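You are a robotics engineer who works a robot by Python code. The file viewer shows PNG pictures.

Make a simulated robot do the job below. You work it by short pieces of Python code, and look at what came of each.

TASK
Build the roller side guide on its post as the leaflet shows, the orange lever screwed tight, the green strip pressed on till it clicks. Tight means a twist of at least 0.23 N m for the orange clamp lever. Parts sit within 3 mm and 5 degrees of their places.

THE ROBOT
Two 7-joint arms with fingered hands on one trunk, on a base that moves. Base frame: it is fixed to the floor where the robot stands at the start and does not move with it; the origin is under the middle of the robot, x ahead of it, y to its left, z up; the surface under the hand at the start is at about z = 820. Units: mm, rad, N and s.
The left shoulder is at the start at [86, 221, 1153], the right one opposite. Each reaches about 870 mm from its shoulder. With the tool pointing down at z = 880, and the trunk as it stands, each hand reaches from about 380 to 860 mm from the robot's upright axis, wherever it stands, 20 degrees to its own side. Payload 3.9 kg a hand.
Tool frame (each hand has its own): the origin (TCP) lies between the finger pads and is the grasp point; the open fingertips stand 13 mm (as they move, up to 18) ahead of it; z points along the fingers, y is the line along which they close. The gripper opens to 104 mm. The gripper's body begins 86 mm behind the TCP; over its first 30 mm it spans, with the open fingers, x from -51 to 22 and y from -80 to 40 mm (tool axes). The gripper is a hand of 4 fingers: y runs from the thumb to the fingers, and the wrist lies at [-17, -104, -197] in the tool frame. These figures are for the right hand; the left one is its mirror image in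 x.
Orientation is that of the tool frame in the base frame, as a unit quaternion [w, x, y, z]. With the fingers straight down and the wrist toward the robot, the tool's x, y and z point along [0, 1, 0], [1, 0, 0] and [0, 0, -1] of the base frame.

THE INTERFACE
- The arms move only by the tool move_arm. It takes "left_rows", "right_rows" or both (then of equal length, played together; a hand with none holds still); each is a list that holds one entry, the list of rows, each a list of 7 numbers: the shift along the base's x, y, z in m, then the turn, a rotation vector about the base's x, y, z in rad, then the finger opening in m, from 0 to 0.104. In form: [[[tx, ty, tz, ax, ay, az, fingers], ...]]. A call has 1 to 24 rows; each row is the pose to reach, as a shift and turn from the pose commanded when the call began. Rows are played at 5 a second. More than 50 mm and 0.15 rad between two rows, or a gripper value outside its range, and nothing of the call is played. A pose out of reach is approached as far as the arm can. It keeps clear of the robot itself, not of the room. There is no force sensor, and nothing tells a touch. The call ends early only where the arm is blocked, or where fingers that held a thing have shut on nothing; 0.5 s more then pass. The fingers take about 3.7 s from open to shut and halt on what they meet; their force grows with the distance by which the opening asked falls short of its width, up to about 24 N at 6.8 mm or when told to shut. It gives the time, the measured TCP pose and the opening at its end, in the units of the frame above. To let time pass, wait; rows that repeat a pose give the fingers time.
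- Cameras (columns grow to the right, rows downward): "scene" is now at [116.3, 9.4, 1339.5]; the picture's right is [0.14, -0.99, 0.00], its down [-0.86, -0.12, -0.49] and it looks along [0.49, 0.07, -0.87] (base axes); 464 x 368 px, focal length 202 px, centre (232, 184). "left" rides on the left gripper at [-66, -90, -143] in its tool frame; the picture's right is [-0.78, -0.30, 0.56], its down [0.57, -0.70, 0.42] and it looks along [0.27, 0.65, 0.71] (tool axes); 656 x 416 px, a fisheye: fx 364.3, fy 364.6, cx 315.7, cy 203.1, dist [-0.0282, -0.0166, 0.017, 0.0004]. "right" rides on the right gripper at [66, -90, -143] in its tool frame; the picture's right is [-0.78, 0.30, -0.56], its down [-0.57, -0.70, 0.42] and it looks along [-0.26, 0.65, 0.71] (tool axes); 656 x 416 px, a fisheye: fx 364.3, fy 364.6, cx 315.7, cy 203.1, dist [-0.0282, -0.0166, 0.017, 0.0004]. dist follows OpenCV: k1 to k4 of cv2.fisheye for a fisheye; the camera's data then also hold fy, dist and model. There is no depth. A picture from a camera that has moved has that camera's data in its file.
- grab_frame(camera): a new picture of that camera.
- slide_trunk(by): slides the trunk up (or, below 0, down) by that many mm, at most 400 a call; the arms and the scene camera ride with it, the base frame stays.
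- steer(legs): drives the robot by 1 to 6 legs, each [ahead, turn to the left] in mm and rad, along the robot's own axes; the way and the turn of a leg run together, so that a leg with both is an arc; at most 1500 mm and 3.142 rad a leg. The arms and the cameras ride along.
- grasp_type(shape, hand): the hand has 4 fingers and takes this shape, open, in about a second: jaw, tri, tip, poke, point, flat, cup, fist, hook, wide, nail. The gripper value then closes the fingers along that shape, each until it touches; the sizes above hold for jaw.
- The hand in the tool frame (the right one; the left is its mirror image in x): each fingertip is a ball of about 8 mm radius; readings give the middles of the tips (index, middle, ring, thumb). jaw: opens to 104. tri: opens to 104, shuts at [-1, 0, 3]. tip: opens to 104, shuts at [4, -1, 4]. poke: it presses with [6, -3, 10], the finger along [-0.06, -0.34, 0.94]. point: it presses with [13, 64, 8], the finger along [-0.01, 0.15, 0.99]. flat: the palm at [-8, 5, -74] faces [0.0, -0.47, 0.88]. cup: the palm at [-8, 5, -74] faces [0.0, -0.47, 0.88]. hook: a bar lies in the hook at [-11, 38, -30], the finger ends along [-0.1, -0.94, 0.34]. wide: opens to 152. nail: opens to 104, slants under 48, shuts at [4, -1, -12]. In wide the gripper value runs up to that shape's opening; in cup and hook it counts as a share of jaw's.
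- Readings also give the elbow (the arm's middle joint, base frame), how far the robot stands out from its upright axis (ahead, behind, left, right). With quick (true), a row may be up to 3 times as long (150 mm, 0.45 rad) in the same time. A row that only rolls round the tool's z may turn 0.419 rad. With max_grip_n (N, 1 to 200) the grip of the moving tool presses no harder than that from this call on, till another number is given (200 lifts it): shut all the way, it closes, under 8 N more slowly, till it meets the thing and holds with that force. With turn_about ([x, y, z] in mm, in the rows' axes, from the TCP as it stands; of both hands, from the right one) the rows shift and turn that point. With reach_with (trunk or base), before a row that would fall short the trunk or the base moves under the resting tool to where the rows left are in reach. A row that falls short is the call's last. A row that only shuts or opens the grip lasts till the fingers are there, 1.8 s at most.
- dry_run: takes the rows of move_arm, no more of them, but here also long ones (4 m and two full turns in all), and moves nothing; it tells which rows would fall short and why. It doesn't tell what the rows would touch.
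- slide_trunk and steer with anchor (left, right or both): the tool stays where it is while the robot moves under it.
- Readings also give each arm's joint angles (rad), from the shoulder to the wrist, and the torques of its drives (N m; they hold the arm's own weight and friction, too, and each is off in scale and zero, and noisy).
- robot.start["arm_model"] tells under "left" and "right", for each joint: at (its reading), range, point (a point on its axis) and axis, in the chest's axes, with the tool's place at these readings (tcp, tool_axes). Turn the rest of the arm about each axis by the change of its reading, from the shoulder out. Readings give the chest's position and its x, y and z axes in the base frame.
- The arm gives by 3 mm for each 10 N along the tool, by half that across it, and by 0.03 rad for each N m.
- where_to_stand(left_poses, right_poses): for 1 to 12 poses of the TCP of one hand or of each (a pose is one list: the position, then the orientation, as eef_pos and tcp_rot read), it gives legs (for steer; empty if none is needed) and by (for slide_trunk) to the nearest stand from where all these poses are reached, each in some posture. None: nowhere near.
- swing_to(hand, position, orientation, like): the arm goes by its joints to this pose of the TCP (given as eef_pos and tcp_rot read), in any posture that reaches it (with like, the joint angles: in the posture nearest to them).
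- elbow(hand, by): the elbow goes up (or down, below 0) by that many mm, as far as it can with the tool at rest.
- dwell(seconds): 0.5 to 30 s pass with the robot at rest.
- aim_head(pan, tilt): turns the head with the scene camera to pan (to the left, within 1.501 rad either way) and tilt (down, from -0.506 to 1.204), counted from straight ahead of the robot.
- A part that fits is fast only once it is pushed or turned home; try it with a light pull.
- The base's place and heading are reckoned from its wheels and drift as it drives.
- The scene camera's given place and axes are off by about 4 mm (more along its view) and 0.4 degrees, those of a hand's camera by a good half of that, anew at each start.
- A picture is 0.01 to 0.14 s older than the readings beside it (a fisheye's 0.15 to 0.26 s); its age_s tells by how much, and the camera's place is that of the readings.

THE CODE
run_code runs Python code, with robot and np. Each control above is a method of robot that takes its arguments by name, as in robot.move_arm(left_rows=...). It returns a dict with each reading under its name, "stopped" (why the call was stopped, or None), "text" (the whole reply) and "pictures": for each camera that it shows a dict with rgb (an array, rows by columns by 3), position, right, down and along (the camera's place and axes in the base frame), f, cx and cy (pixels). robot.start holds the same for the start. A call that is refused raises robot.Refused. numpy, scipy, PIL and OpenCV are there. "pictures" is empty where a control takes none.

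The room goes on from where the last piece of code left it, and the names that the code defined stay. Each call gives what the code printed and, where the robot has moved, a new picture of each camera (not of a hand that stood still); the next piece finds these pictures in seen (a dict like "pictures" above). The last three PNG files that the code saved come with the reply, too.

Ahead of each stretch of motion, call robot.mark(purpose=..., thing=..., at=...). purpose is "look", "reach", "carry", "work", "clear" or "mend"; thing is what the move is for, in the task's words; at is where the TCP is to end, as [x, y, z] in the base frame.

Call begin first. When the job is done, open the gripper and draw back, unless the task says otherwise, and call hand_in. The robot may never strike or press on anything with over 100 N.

Request:
begin()

```text
The code runs in /workdir/runs/start0.
time_s: 0.0
left_eef_pos: [556.2, 241.0, 1158.3]
left_tcp_rot: [0.0, 0.707, 0.707, 0.0]
left_finger_gap: 103.8
left_shape: jaw
left_fingertips: [[-12.0, 58.3, 3.4], [10.5, 60.5, 3.8], [34.6, 60.1, -0.8], [-0.2, -59.8, 0.6]]
left_joint angles: [0.911, 0.974, -0.185, 2.072, 1.037, -1.939, 0.784]
left_joint torques: [10.06, 9.15, 8.08, 0.81, -1.6, 0.68, -0.15]
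left_elbow: [285.4, 420.9, 1091.1]
right_eef_pos: [557.3, -162.7, 1196.1]
right_tcp_rot: [-0.001, 0.707, 0.707, 0.0]
right_finger_gap: 104.0
right_shape: jaw
right_fingertips: [[12.0, 58.8, 3.2], [-10.2, 60.1, 4.3], [-35.2, 59.0, 0.1], [0.0, -59.6, 1.0]]
right_joint angles: [1.377, 1.155, -0.572, 1.665, -1.869, 1.745, -2.45]
right_joint torques: [15.83, 4.78, 7.5, -0.75, 0.19, -0.68, -0.02]
right_elbow: [291.8, -421.6, 1208.9]
trunk travel left (down, up): [-598.0, 342.0]
robot x, y, heading: [0.6, -1.6, -0.004]
stands out: [635.0, 235.0, 504.0, 499.0]
chest position: [-0.2, -0.2, 1145.5]
chest axes: [[1.0, 0.0, -0.0002], [0.0, 1.0, 0.0], [0.0002, 0.0, 1.0]]
head pan, tilt: [0.145, 1.056]
at 0 s; pictures: scene, right, left
```

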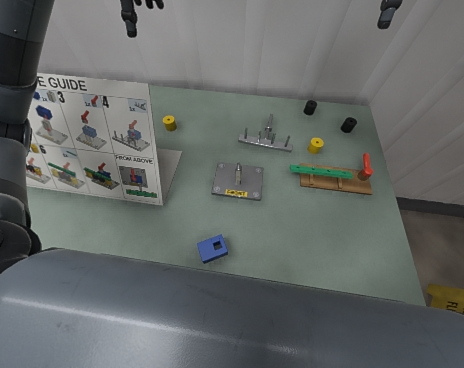

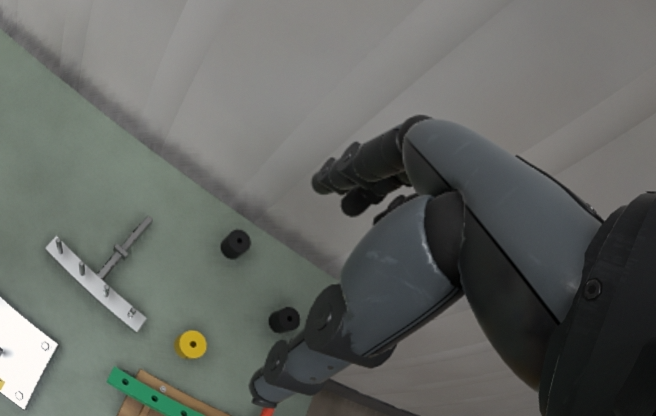

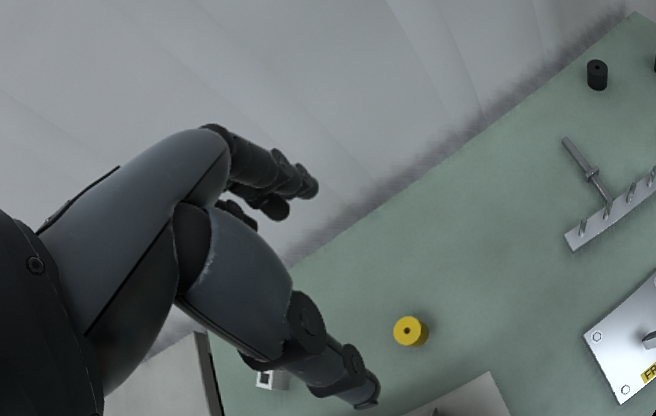

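```python
from PIL import Image
import cv2, json
print(robot.start.keys())
def save(p,name,box=None,s=3):
    im=Image.fromarray(np.asarray(p['rgb']).astype('uint8'))
    if box: im=im.crop(box)
    im=im.resize((int(im.width*s),int(im.height*s)),Image.BICUBIC); im.save(name)
P0=robot.start['pictures']
for k,v in P0.items(): print(k,{a:b for a,b in v.items() if a!='rgb'})
save(P0['scene'],'a.png',None,3)
save(P0['scene'],'b.png',(10,60,190,220),7)
save(P0['scene'],'c.png',(190,90,390,270),6)
print(robot.start['arm_model'])
```

```text
dict_keys(['stopped', 'text', 'time_s', 'left_eef_pos', 'left_tcp_rot', 'left_finger_gap', 'left_shape', 'left_fingertips', 'left_joint angles', 'left_joint torques', 'left_elbow', 'right_eef_pos', 'right_tcp_rot', 'right_finger_gap', 'right_shape', 'right_fingertips', 'right_joint angles', 'right_joint torques', 'right_elbow', 'trunk travel left (down, up)', 'robot x, y, heading', 'stands out', 'chest position', 'chest axes', 'head pan, tilt', 'pictures', 'arm_model'])
scene {'position': array([ 116.3,    9.4, 1339.5]), 'right': array([ 0.1436, -0.9896,  0.    ]), 'down': array([-0.8612, -0.1249, -0.4926]), 'along': array([ 0.4875,  0.0707, -0.8702]), 'f': 201.8, 'cx': 232.0, 'cy': 184.0, 'age_s': 0.037}
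right {'position': array([ 468.1,  -96.9, 1340.4]), 'right': array([ 0.2985, -0.7757,  0.5561]), 'down': array([-0.7007, -0.5737, -0.4242]), 'along': array([ 0.6482, -0.2631, -0.7147]), 'f': 364.3, 'cx': 315.7, 'cy': 203.1, 'fy': 364.6, 'dist': array([-0.0282, -0.0166,  0.017 ,  0.0004]), 'model': 'fisheye', 'age_s': 0.239}
left {'position': array([ 466.8,  172.6, 1300.9]), 'right': array([-0.2952, -0.7763, -0.557 ]), 'down': array([-0.7016,  0.5717, -0.4251]), 'along': array([ 0.6484,  0.2654, -0.7135]), 'f': 364.3, 'cx': 315.7, 'cy': 203.1, 'fy': 364.6, 'dist': array([-0.0282, -0.0166,  0.017 ,  0.0004]), 'model': 'fisheye', 'age_s': 0.216}
{'left': {'at': [0.91159, 0.97459, -0.18483, 2.0724, 1.0376, -1.93976, 0.78348], 'range': [[-1.15192, 2.96706], [-0.40143, 2.56563], [-2.56563, 2.56563], [0.03491, 2.51327], [-2.86234, 2.86234], [-2.00713, 2.00713], [-3.00197, 3.00197]], 'point': [[69.8, 153.5, 0.1], [86.0, 220.7, 7.7], [139.6, 284.7, -15.9], [285.2, 423.8, -52.2], [345.1, 366.3, 24.6], [451.7, 257.4, 209.6], [484.9, 257.4, 165.7]], 'axis': [[0.0001, -0.9553, -0.2955], [0.6124, -0.2336, 0.7553], [-0.6174, -0.7381, 0.2723], [0.3728, -0.5793, -0.7249], [-0.3105, 0.6583, -0.6858], [-0.5635, -0.7085, -0.4249], [-0.6021, 0.0, 0.7985]], 'slides': [False, False, False, False, False, False, False], 'tcp': [556.2, 240.6, 13.1], 'tool_axes': [[0.0, 1.0, 0.0001], [1.0, 0.0, 0.0003], [0.0003, 0.0001, -1.0]]}, 'right': {'at': [1.37672, 1.15611, -0.57299, 1.66452, -1.86925, 1.74515, -2.44974], 'range': [[-1.15192, 2.96706], [-0.40143, 2.56563], [-2.56563, 2.56563], [0.03491, 2.51327], [-2.86234, 2.86234], [-2.00713, 2.00713], [-3.00197, 3.00197]], 'point': [[69.8, -153.6, 0.1], [89.9, -218.2, 15.9], [145.7, -284.0, 24.8], [292.7, -420.9, 63.7], [368.0, -373.4, 133.3], [452.7, -180.3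, 247.6], [485.8, -180.3, 203.7]], 'axis': [[-0.0001, -0.9553, 0.2955], [-0.1927, -0.29, -0.9374], [0.6431, -0.7589, 0.1025], [-0.5183, -0.3328, 0.7878], [0.5011, 0.6283, 0.5951], [-0.5099, 0.77, -0.3836], [0.6017, 0.0006, -0.7987]], 'slides': [False, False, False, False, False, False, False], 'tcp': [557.1, -163.4, 51.1], 'tool_axes': [[-0.0004, 1.0, 0.0004], [1.0, 0.0004, -0.0001], [-0.0001, 0.0004, -1.0]]}}
at 0 s; pictures: a.png, b.png, c.png
```

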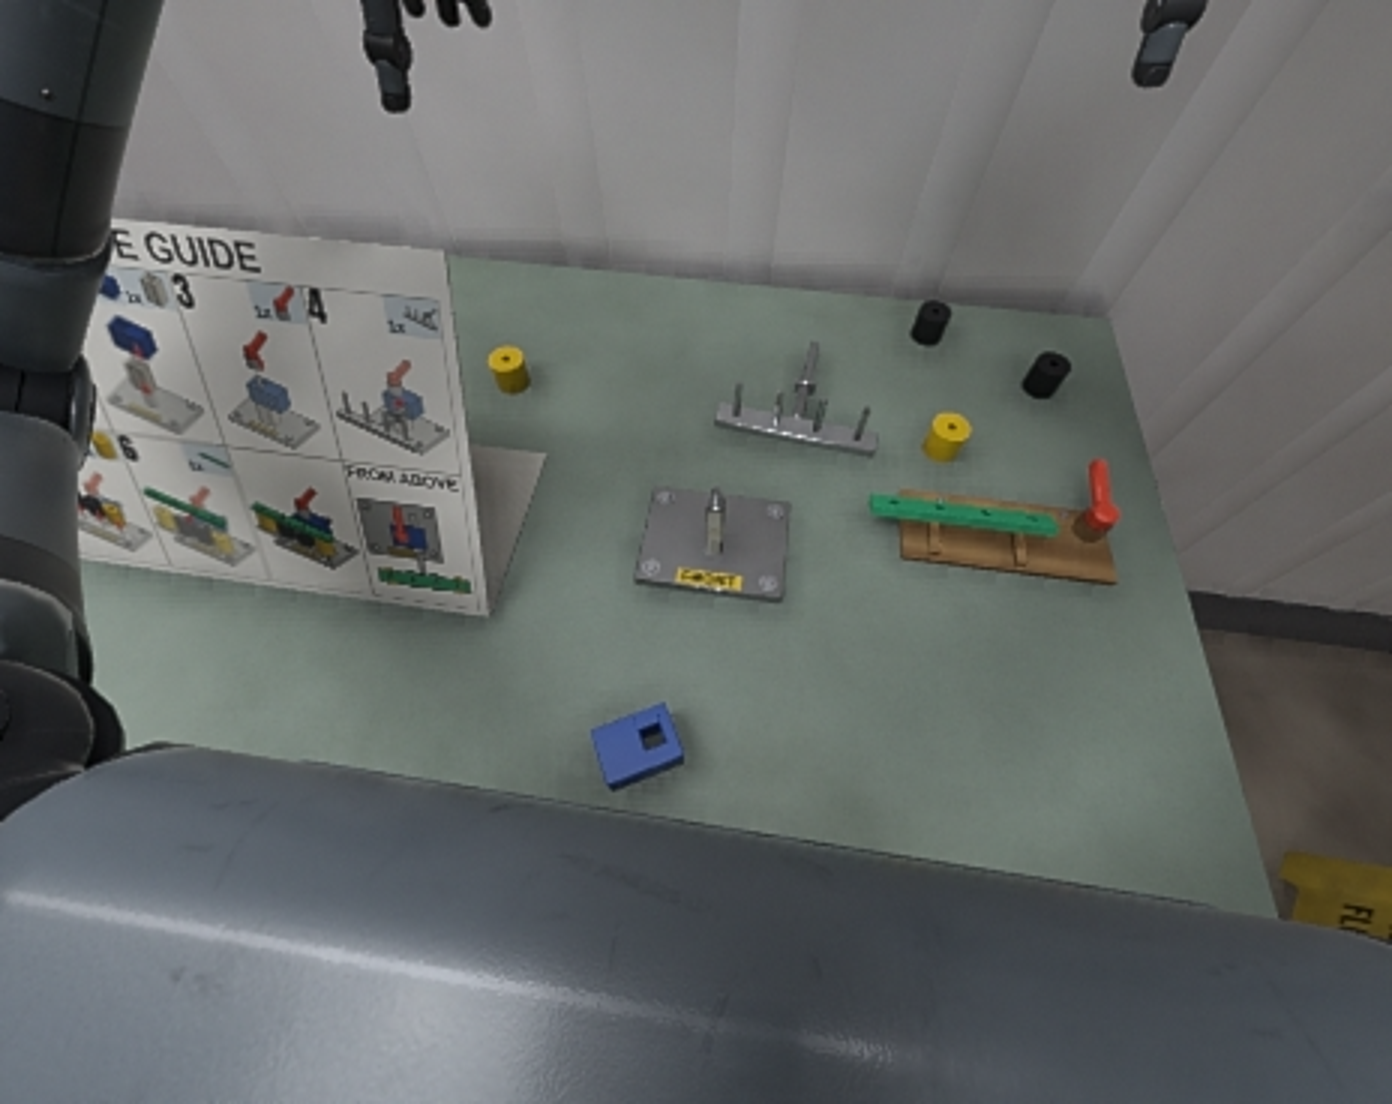

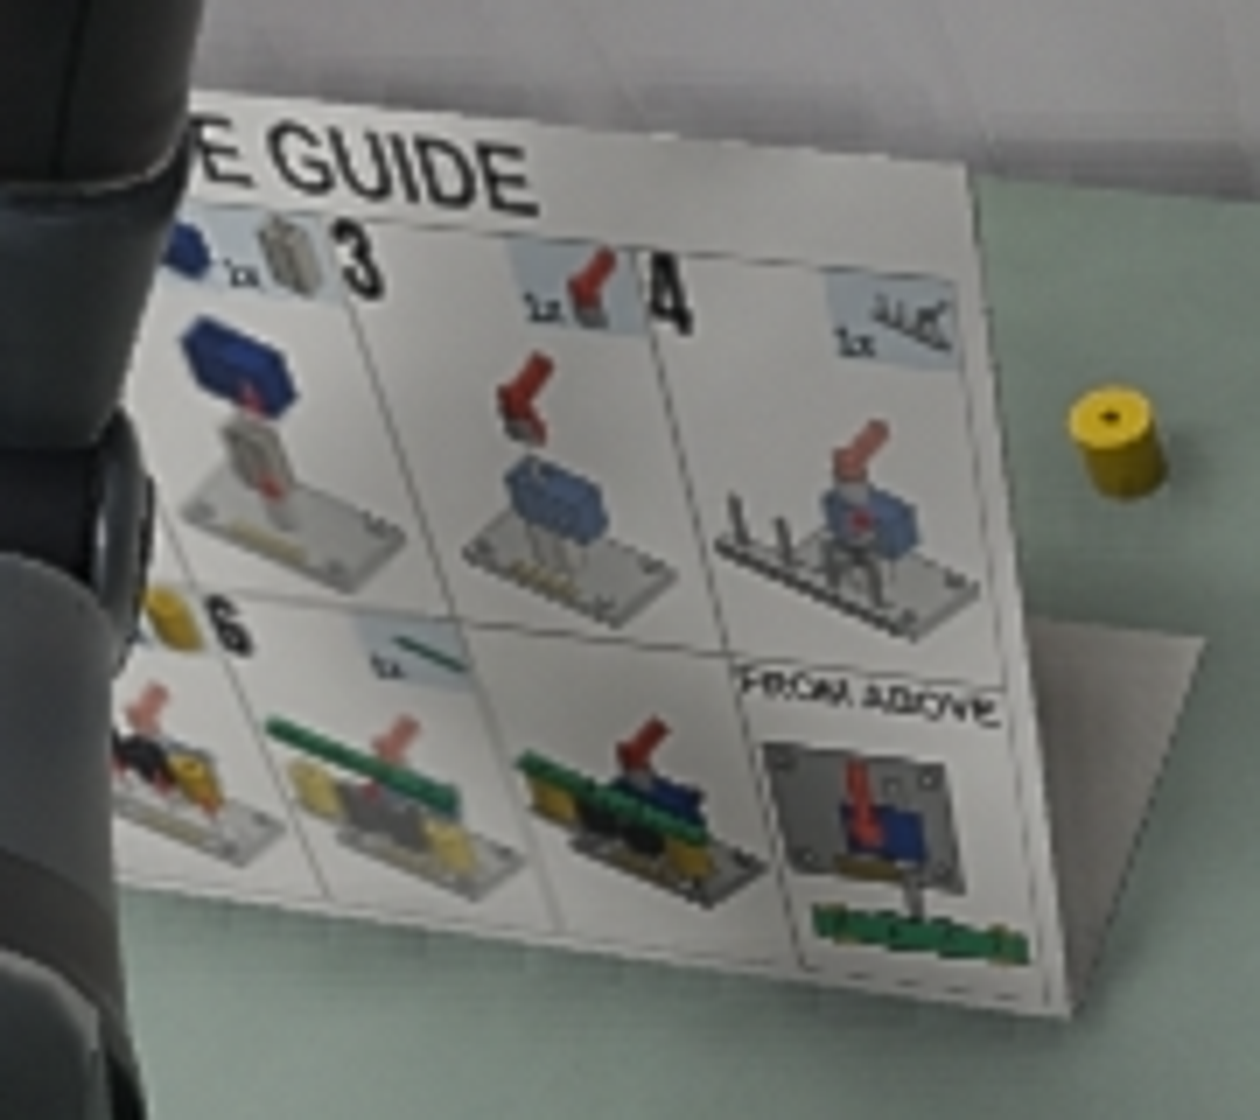

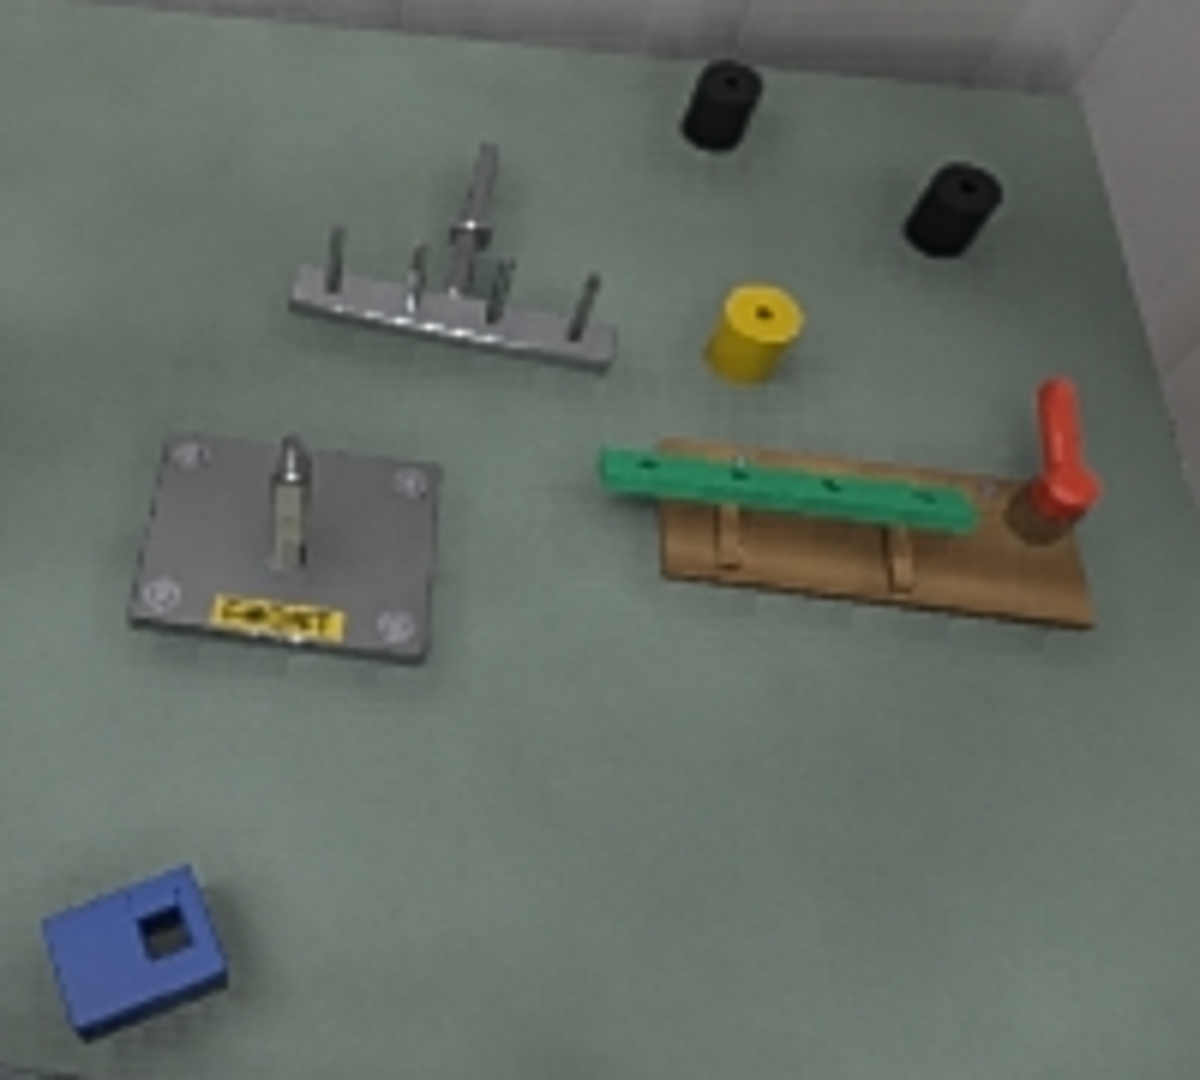

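```python
from scipy.spatial.transform import Rotation as R
def ray(p,u,v):
    if p.get('model')=='fisheye':
        K=np.array([[p['f'],0,p['cx']],[0,p['fy'],p['cy']],[0,0,1.]])
        xy=cv2.fisheye.undistortPoints(np.array([[[u,v]]],float),K,np.array(p['dist'],float))[0,0]
    else: xy=np.array([(u-p['cx'])/p['f'],(v-p['cy'])/p['f']])
    d=xy[0]*np.array(p['right'])+xy[1]*np.array(p['down'])+np.array(p['along'])
    return np.array(p['position'],float),d/np.linalg.norm(d)
def hit(p,u,v,z):
    o,d=ray(p,u,v); return o+d*(z-o[2])/d[2]
def proj(p,X):
    X=np.atleast_2d(np.array(X,float))-np.array(p['position'])
    c=np.stack([X@np.array(p['right']),X@np.array(p['down']),X@np.array(p['along'])],1)
    if p.get('model')=='fisheye':
        r=np.hypot(c[:,0],c[:,1]); th=np.arctan2(r,c[:,2]); k=p['dist']
        td=th*(1+k[0]*th**2+k[1]*th**4+k[2]*th**6+k[3]*th**8)
        s=td/np.maximum(r,1e-9)
        return np.stack([p['cx']+p['f']*c[:,0]*s,p['cy']+p['fy']*c[:,1]*s],1)
    return np.stack([p['cx']+p['f']*c[:,0]/c[:,2],p['cy']+p['f']*c[:,1]/c[:,2]],1)
def tri(*obs):
    A=np.zeros((3,3));b=np.zeros(3);rs=[]
    for p,u,v in obs:
        o,d=ray(p,u,v);M=np.eye(3)-np.outer(d,d);A+=M;b+=M@o;rs.append((o,M))
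    X=np.linalg.solve(A,b)
    return X,[round(float(np.linalg.norm(M@(X-o))),1) for o,M in rs]
np.set_printoptions(precision=1,suppress=True,linewidth=160)
s=P0['scene']
for n,(u,v,z) in dict(post=(238,184,828),blue=(213,248,850),yel1=(170,126,820),yel2=(314,149,820),blk1=(309,110,820),blk2=(347,128,820),barL=(239,140,825),barR=(292,150,825),rodend=(271,114,830),
   leafBR=(163,205,820),leafBL=(27,186,820),leafback=(182,151,820),tabfar=(370,106,820),tabr=(425,305,820),lever=(363,176,825),stripL=(290,168,850),stripR=(352,175,850)).items(): print(n,hit(s,u,v,z))
print(hit(P0['left'],268,378,850), hit(P0['left'],408,331,850), hit(P0['left'],490,372,820))
save(P0['left'],'a.png',None,2);save(P0['right'],'b.png',None,2)
```

```text
post [405.4  33.7 828. ]
blue [212.1  68.7 850. ]
yel1 [608.9 302.2 820. ]
yel2 [ 576.5 -195.7  820. ]
blk1 [ 762.8 -187.3  820. ]
blk2 [ 688.8 -315.4  820. ]
barL [575.1  52.3 825. ]
barR [ 557.7 -122.9  825. ]
rodend [709.3 -46.9 830. ]
leafBR [312.9 232.7 820. ]
leafBL [314.  647.4 820. ]
leafback [506.3 230.7 820. ]
tabfar [ 818.3 -416.8  820. ]
tabr [ 164.6 -414.3  820. ]
lever [ 488.2 -333.4  825. ]
stripL [ 467.9 -110.6  850. ]
stripR [ 469.1 -286.2  850. ]
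[635.1 529.8 850. ] [600.3 291.1 850. ] [499.7 224.4 820. ]
at 0 s; pictures: a.png, b.png
```

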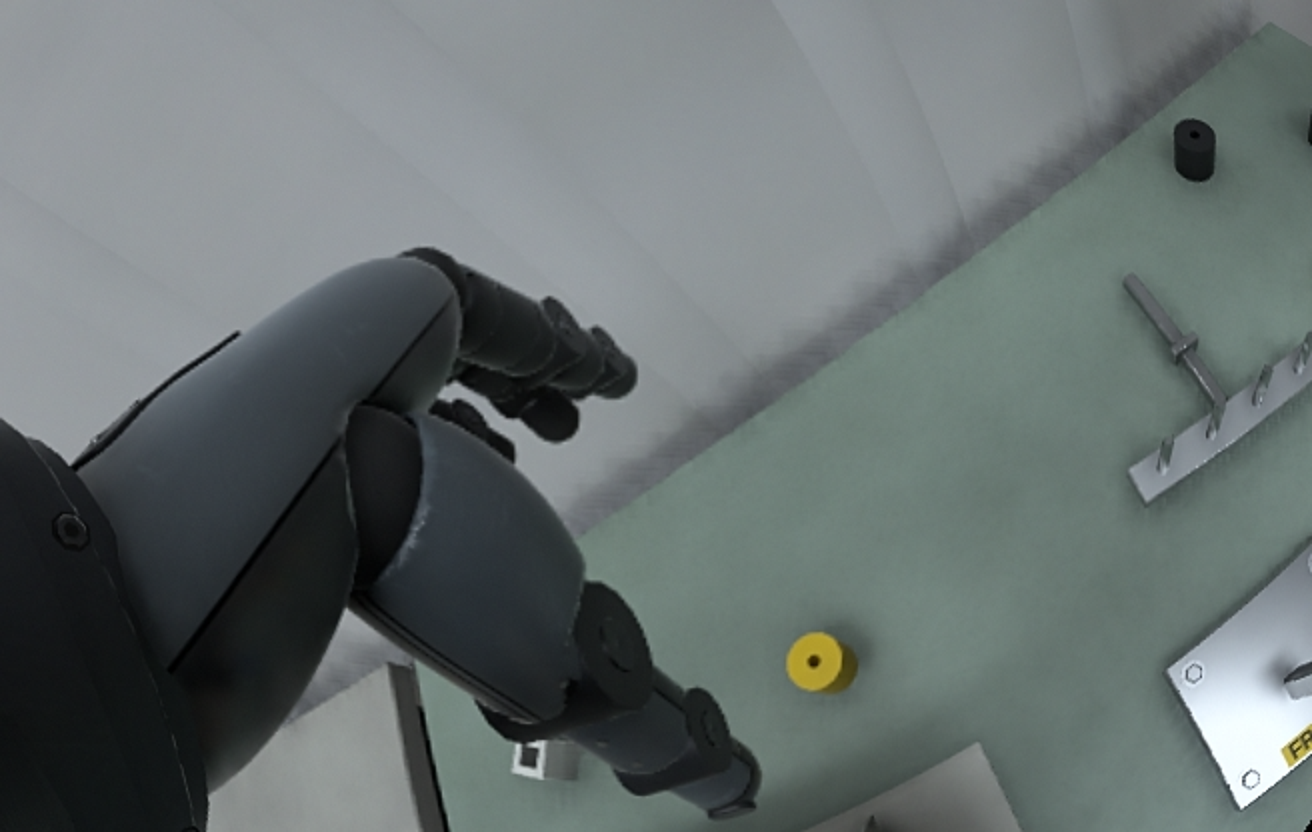

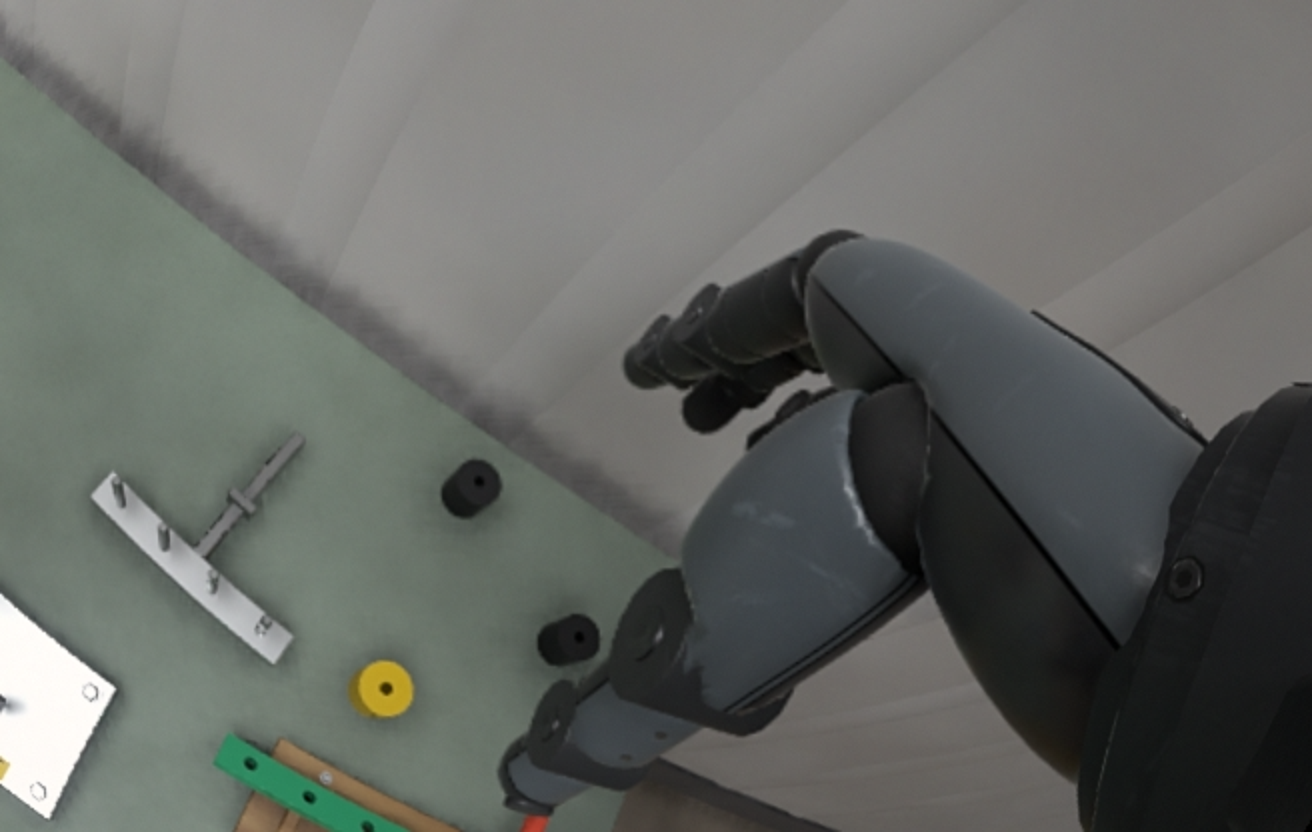

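```python
def hitplane(p,u,v,n,c):
    o,d=ray(p,u,v); n=np.array(n,float); return o+d*(c-o@n)/(d@n)
print('leaf top',hitplane(s,148,83,[0,1,0],232), tri((s,148,83),(P0['left'],436,408)))
print('post top',tri((s,238.5,163),(P0['left'],655,338)))
for n,o in dict(yel1=[(s,168.6,119.6),(P0['left'],407,330.5)],yel2=[(s,317.3,142.2),(P0['right'],193,344)],blk1=[(s,311.8,103.6),(P0['right'],239.5,240.5),(P0['left'],597,67.5)],blk2=[(s,351.2,121.2),(P0['right'],289.5,318.5)],
   rodend=[(s,271.5,114.3),(P0['right'],150.5,218),(P0['left'],563.5,138)],plateFR=[(s,263.5,167.5),(P0['right'],58,344.5)],plateFL=[(s,217.8,162.5),(P0['left'],584,334)]).items(): print(n,tri(*o))
R0=R.from_quat([0.70710678,0.70710678,0,0])  # fingers down
def Q(r):
    q=r.as_quat(); return [float(q[3]),float(q[0]),float(q[1]),float(q[2])]
def RQ(q): return R.from_quat([q[1],q[2],q[3],q[0]])
def down(yaw,pitch=0,roll=0):
    return R.from_euler('z',yaw,degrees=True)*R0*R.from_euler('x',pitch,degrees=True)*R.from_euler('y',roll,degrees=True)
def pose(p,r): return [float(x) for x in p]+Q(r)
def wts(l=None,r=None):
    kw={}
    if l: kw['left_poses']=l
    if r: kw['right_poses']=r
    return robot.where_to_stand(**kw)['text']
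for y in (-60,-30,0,30,60,90,120,150):
    print(y,'R',wts(r=[pose([212,69,840],down(y))]))
    print(-y,'L',wts(l=[pose([212,69,840],down(-y))]))
```

```text
leaf top [ 467.   232.  1084.8] (array([ 477.5,  237. , 1077.3]), [1.5, 1.5])
post top (array([417.8,  42. , 910.1]), [6.3, 6.3])
yel1 (array([597.6, 290.4, 861.5]), [1.5, 1.5])
yel2 (array([ 571.3, -192.4,  858.4]), [0.2, 0.2])
blk1 (array([ 749.2, -183.4,  857.5]), [1.2, 0.2, 1.4])
blk2 (array([ 680.9, -309.4,  857.8]), [0.3, 0.3])
rodend (array([706.8, -49.2, 830.5]), [0.7, 0.8, 0.1])
plateFR (array([468.7, -36. , 835.2]), [0.8, 0.8])
plateFL (array([469.5, 102. , 834.3]), [2.8, 2.8])
-60 R legs: []
by: 100.0
60 L legs: [[-75.0, 0.0]]
by: 0.0
-30 R legs: [[-75.0, 0.0]]
by: 0.0
30 L legs: []
by: 200.0
0 R legs: [[-75.0, 0.0]]
by: 0.0
0 L legs: []
by: 200.0
30 R legs: [[-75.0, 0.0]]
by: 0.0
-30 L legs: []
by: 100.0
60 R legs: []
by: 100.0
-60 L legs: []
by: 100.0
90 R legs: []
by: 100.0
-90 L legs: []
by: 100.0
120 R legs: []
by: 0.0
-120 L legs: []
by: 0.0
150 R legs: []
by: 0.0
-150 L legs: []
by: 0.0
at 0 s; pictures: scene
```

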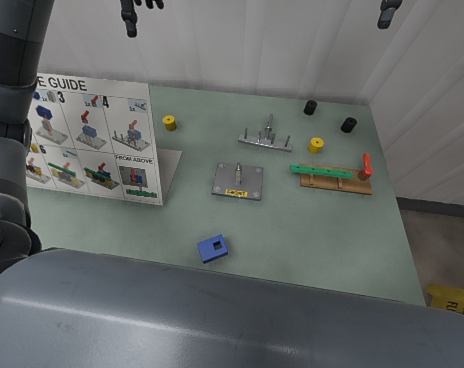

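```python
robot.mark(purpose='look',thing='leaflet',at=robot.start['left_eef_pos'])
r=robot.aim_head(pan=0.7,tilt=0.55)
print(r['text'])
S1=r['pictures']['scene'] if r['pictures'] else robot.grab_frame(camera='scene')['pictures']['scene']
print({a:b for a,b in S1.items() if a!='rgb'})
save(S1,'a.png',None,3)
```

```text
time_s: 1.4
left_eef_pos: [556.2, 241.1, 1158.3]
left_tcp_rot: [0.0, 0.707, 0.707, 0.0]
left_finger_gap: 103.8
left_shape: jaw
left_fingertips: [[-12.0, 58.3, 3.4], [10.5, 60.5, 3.8], [34.6, 60.1, -0.8], [-0.2, -59.8, 0.6]]
left_joint angles: [0.911, 0.974, -0.185, 2.072, 1.037, -1.939, 0.784]
left_joint torques: [10.2, 9.15, 8.36, 0.93, -1.63, 0.61, -0.18]
left_elbow: [285.4, 420.9, 1091.1]
right_eef_pos: [557.3, -162.7, 1196.1]
right_tcp_rot: [-0.001, 0.707, 0.707, 0.0]
right_finger_gap: 104.0
right_shape: jaw
right_fingertips: [[12.0, 58.8, 3.2], [-10.2, 60.1, 4.3], [-35.2, 59.0, 0.1], [0.0, -59.6, 1.0]]
right_joint angles: [1.377, 1.155, -0.572, 1.665, -1.869, 1.745, -2.45]
right_joint torques: [15.81, 4.68, 7.47, -0.76, 0.18, -0.68, -0.02]
right_elbow: [291.8, -421.6, 1208.9]
trunk travel left (down, up): [-598.0, 342.0]
robot x, y, heading: [0.6, -1.6, -0.004]
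stands out: [635.0, 235.0, 504.0, 499.0]
chest position: [-0.2, -0.1, 1145.5]
chest axes: [[1.0, 0.0, -0.0002], [0.0, 1.0, 0.0], [0.0002, 0.0, 1.0]]
head pan, tilt: [0.698, 0.552]
{'position': array([ 119.9,   58.2, 1380.1]), 'right': array([ 0.6, -0.8, -0. ]), 'down': array([-0.4, -0.3, -0.9]), 'along': array([ 0.7,  0.5, -0.5]), 'f': 201.8, 'cx': 232.0, 'cy': 184.0, 'age_s': 0.038}
at 1 s; pictures: scene, a.png
```

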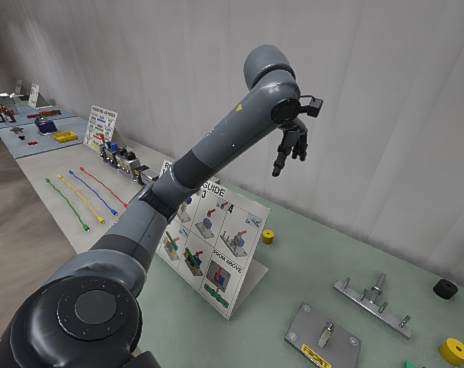

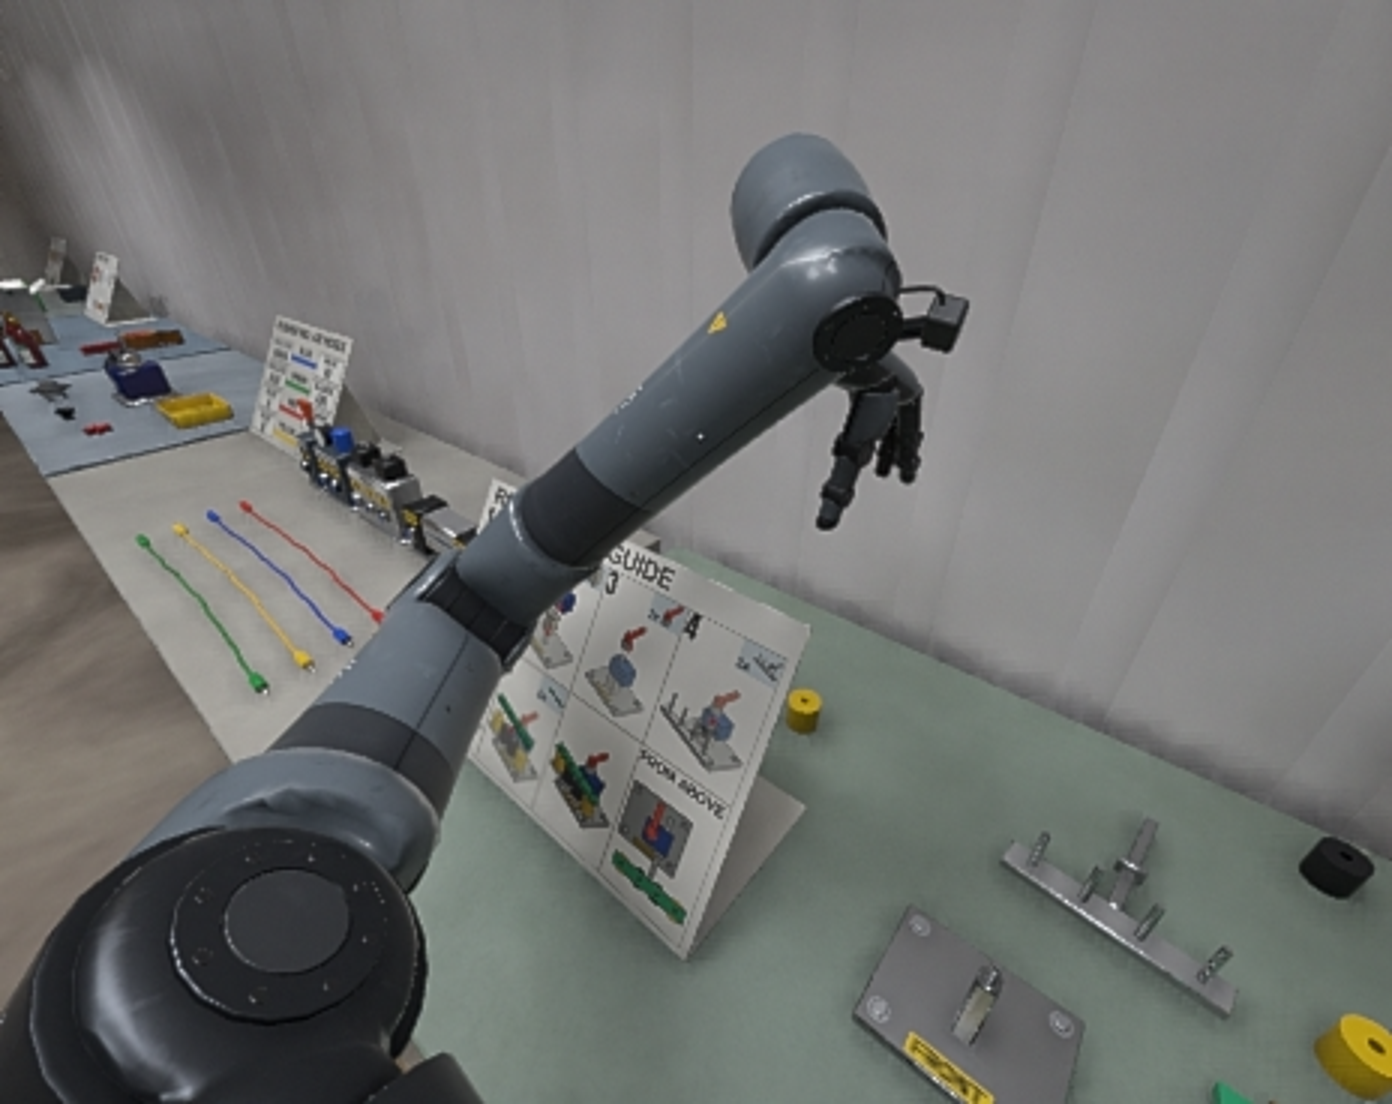

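```python
from scipy.optimize import least_squares
AM=robot.start['arm_model']
def fk(h,q):
    m=AM[h]; Rm=np.eye(3); t=np.zeros(3); pts=[]
    for i in range(7):
        a=np.array(m['axis'][i]); a=a/np.linalg.norm(a); p=np.array(m['point'][i])
        pts.append(Rm@p+t)
        Ri=R.from_rotvec(a*(q[i]-m['at'][i])).as_matrix()
        t=t+Rm@(p-Ri@p); Rm=Rm@Ri
    return Rm@np.array(m['tcp'])+t, Rm@np.array(m['tool_axes']).T, np.array(pts)
def ik(h,p,rot,chest,q0,w=1e-2,elbz=None):
    lo,hi=np.array(AM[h]['range']).T; p=np.array(p,float)-np.array(chest); Rt=rot.as_matrix(); q0=np.clip(np.array(q0,float),lo+.021,hi-.021)
    def f(q):
        t,Rm,pts=fk(h,q)
        e=[t-p,200*R.from_matrix(Rm@Rt.T).as_rotvec(),w*(q-q0)*10]
        if elbz is not None: e.append([0.02*(pts[3][2]+chest[2]-elbz)])
        return np.concatenate(e)
    o=least_squares(f,q0,bounds=(lo+.02,hi-.02),max_nfev=60)
    return o.x,np.linalg.norm(o.fun[:6]),fk(h,o.x)[2]+np.array(chest)
last=r
def st(r=None):
    r=r or last
    print('t',r['time_s'],'stopped',r['stopped'],'chest',r['chest position'],'base',r['robot x, y, heading'])
    for h in('left','right'):
        print(h,r[h+'_eef_pos'],r[h+'_tcp_rot'],'gap',r[h+'_finger_gap'],r[h+'_shape'],'elb',r[h+'_elbow'],'\n   q',r[h+'_joint angles'],'tq',r[h+'_joint torques'],'\n   tips',r[h+'_fingertips'])
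print(tri((S1,270,208),(s,148,83)), tri((S1,228,319.5),(s,163,205)), tri((S1,268.5,269),(s,182,151),(P0['left'],490,372)))
print('leaf TL',hit(S1,165,160,1082))
print('post top',tri((S1,330.5,323),(s,238.7,163.5)))
np.set_printoptions(precision=2,suppress=True,linewidth=170)
for ez in (1091,1200,1300,1400):
    q,e,pts=ik('left',[556,241,1158],R0,[0,0,1145],last['left_joint angles'],elbz=ez); print(ez,q,round(e,1),pts[3])
save(P0['left'],'a.png',(180,300,340,416),7)
```

```text
(array([ 454. ,  224.6, 1093.4]), [0.9, 0.9]) (array([302.2, 222.4, 844.6]), [1.3, 1.3]) (array([498.2, 225.4, 827.8]), [2.5, 2.3, 2.0])
leaf TL [ 463.5  652.3 1082. ]
post top (array([388.7,  34.4, 950.9]), [2.2, 2.2])
1091 [ 0.91  0.97 -0.18  2.07  1.03 -1.95  0.78] 0.0 [ 286.04  422.42 1091.  ]
1200 [ 1.14  1.45 -0.58  2.11  1.39 -1.54  0.92] 0.0 [ 220.54  474.83 1199.82]
1300 [ 2.11  1.64 -1.71  2.14  1.58 -1.2   0.95] 0.0 [ 170.28  463.36 1298.9 ]
1400 [ 2.83  1.45 -2.55  2.11  1.75 -0.92  0.92] 0.0 [ 140.21  422.51 1372.48]
at 1 s; pictures: a.png
```

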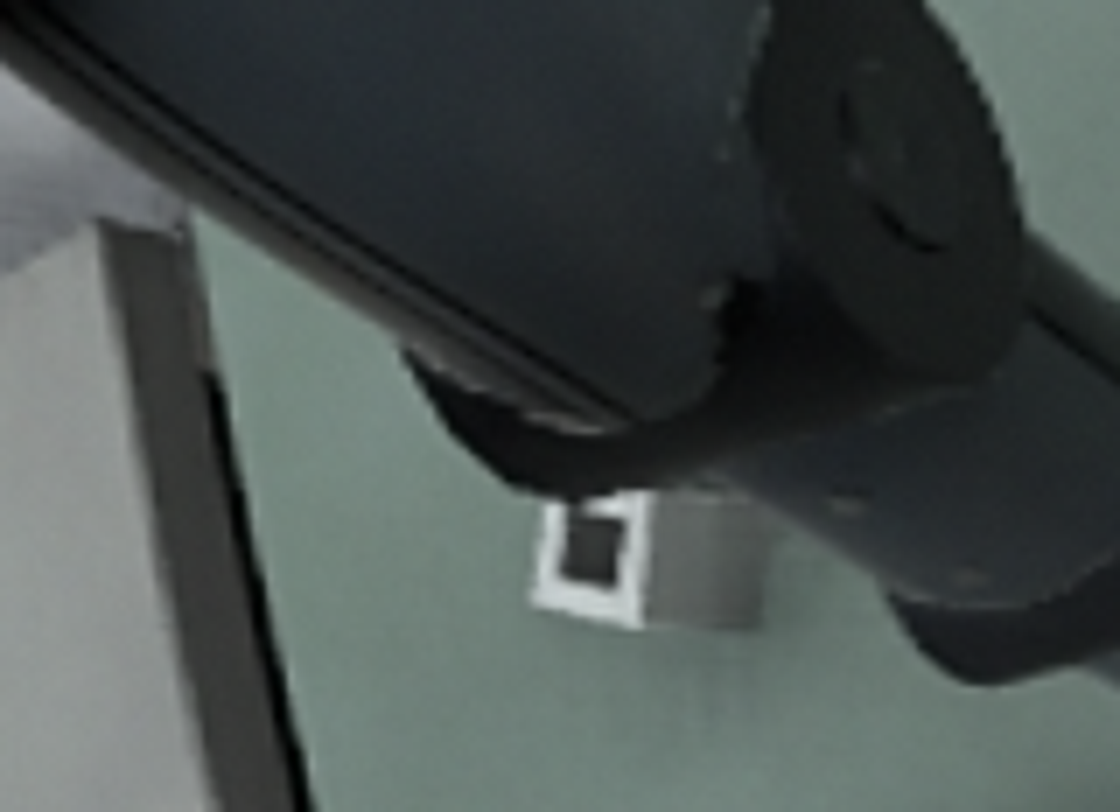

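```python
robot.mark(purpose='look',thing='leaflet',at=last['left_eef_pos'])
last=robot.elbow(hand='left',by=210); st()
last=robot.aim_head(pan=0.38,tilt=0.95)
def grab(c): return robot.grab_frame(camera=c)['pictures'][c]
S2=grab('scene')
save(S2,'a.png',(0,30,240,290),5)
```

```text
t 3.8 stopped None chest [0.0, -0.9, 1145.9] base [0.6, -1.6, -0.004]
left [556.2, 241.0, 1158.6] [0.0, 0.707, 0.707, 0.0] gap 103.8 jaw elb [172.7, 463.9, 1298.3] 
   q [2.082, 1.642, -1.679, 2.142, 1.571, -1.201, 0.955] tq [7.79, -0.29, 10.56, -5.4, -2.24, 0.42, -0.1] 
   tips [[-12.0, 58.3, 3.4], [10.5, 60.5, 3.8], [34.6, 60.1, -0.8], [-0.2, -59.8, 0.6]]
right [557.3, -162.9, 1196.1] [-0.001, 0.707, 0.707, 0.0] gap 104.0 jaw elb [291.8, -421.6, 1208.9] 
   q [1.372, 1.154, -0.569, 1.665, -1.873, 1.747, -2.45] tq [15.44, 4.85, 7.47, -0.48, 0.2, -0.72, -0.02] 
   tips [[12.0, 58.8, 3.2], [-10.2, 60.1, 4.3], [-35.6, 59.9, 0.5], [0.0, -59.6, 1.0]]
at 5 s; pictures: scene, a.png
```

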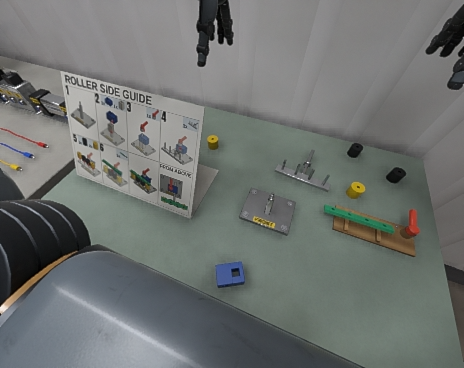

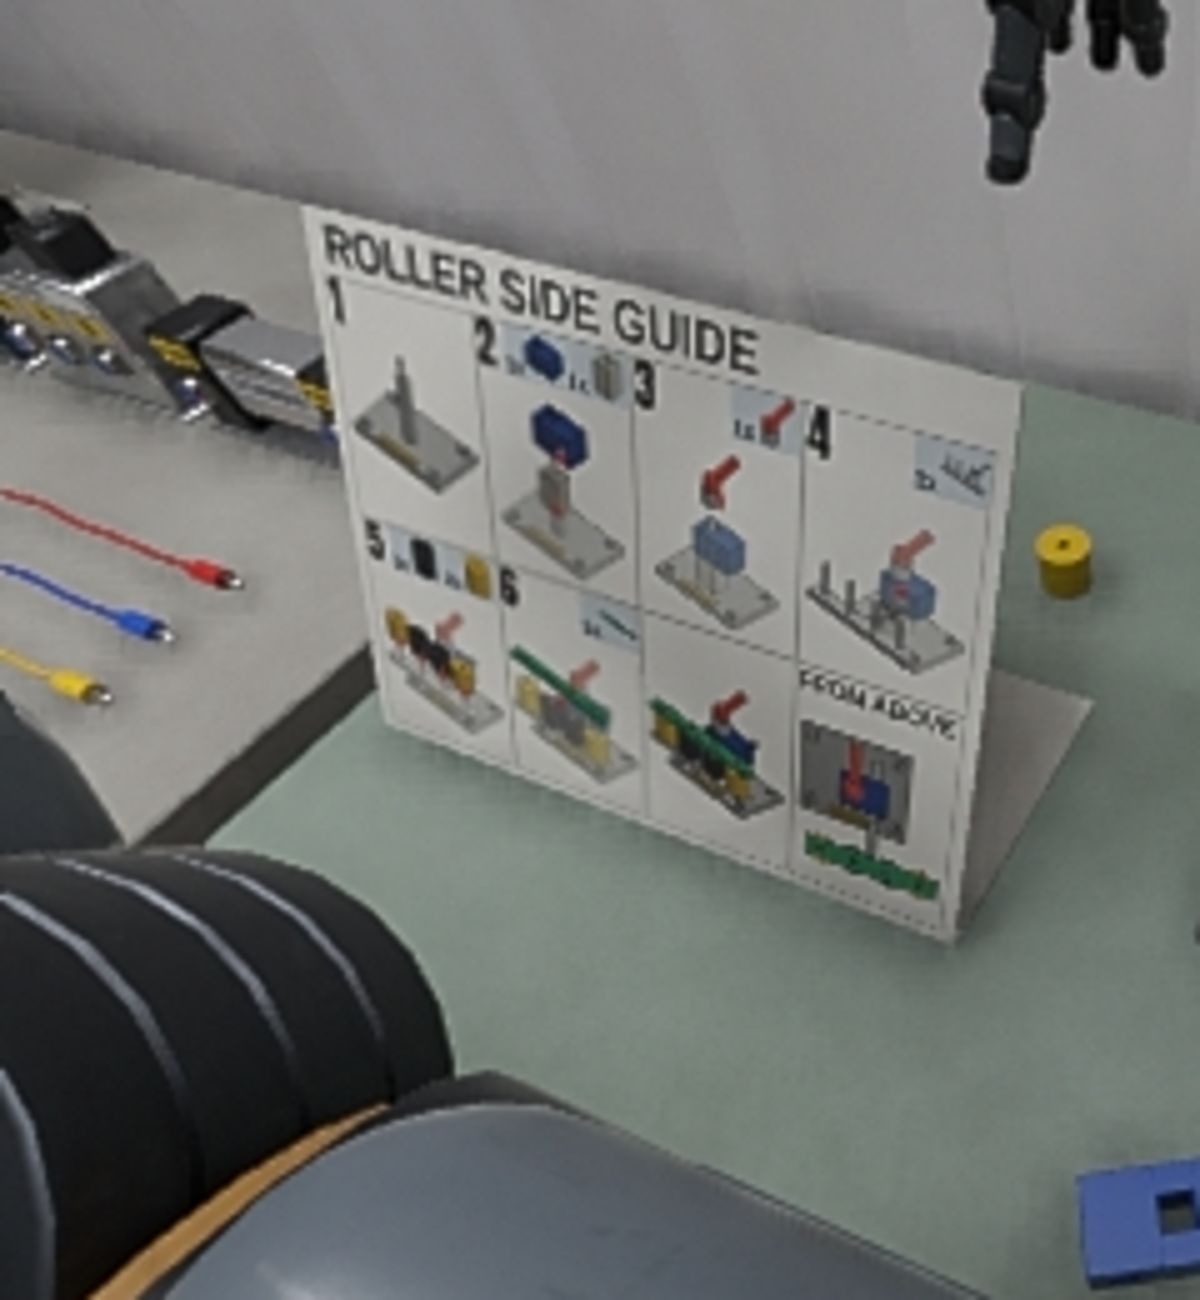

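```python
np.set_printoptions(precision=1,suppress=True,linewidth=170)
TR,e=tri((S1,270,208),(s,148.3,83.3),(S2,204.6,106.6)); print('TR',TR,e)
TL,e=tri((S1,165,160),(S2,60.6,71.2)); print('TL',TL,e, hit(S2,60.6,71.2,TR[2]))
BR=hit(S2,191,218.6,820);BL=hit(S2,77.4,175,820);print(BR,BL)
TR=hitplane(S2,204.6,106.6,[0,1,0],BR[1]); TL=hit(S2,60.6,71.2,TR[2]);print(TR,TL)
def ortho(p,O,U,V,w,h,s=3):
    # plane picture: origin O top-left, unit dirs U (right), V (down), size mm
    uu,vv=np.meshgrid(np.arange(int(w*s))/s,np.arange(int(h*s))/s)
    X=np.array(O)+uu[...,None]*np.array(U)+vv[...,None]*np.array(V)
    m=proj(p,X.reshape(-1,3)).reshape(*uu.shape,2).astype('float32')-0.5
    return cv2.remap(np.asarray(p['rgb']).astype('uint8'),m[...,0],m[...,1],cv2.INTER_CUBIC)
V=(BR-TR);H=np.linalg.norm(V);V/=H
Image.fromarray(ortho(S2,TL,[0,-1,0],V,425,H)).save('a.png')
Image.fromarray(ortho(s,TL,[0,-1,0],V,425,H)).save('b.png')
```

```text
TR [ 457.7  226.6 1090. ] [0.8, 0.9, 0.1]
TL [ 431.8  596.8 1109.9] [0.4, 0.4] [ 458.5  644.5 1090. ]
[311.4 230.8 820. ] [311.5 656.7 820. ]
[ 464.8  230.8 1084.6] [ 465.7  657.6 1084.6]
at 5 s; pictures: a.png, b.png
```

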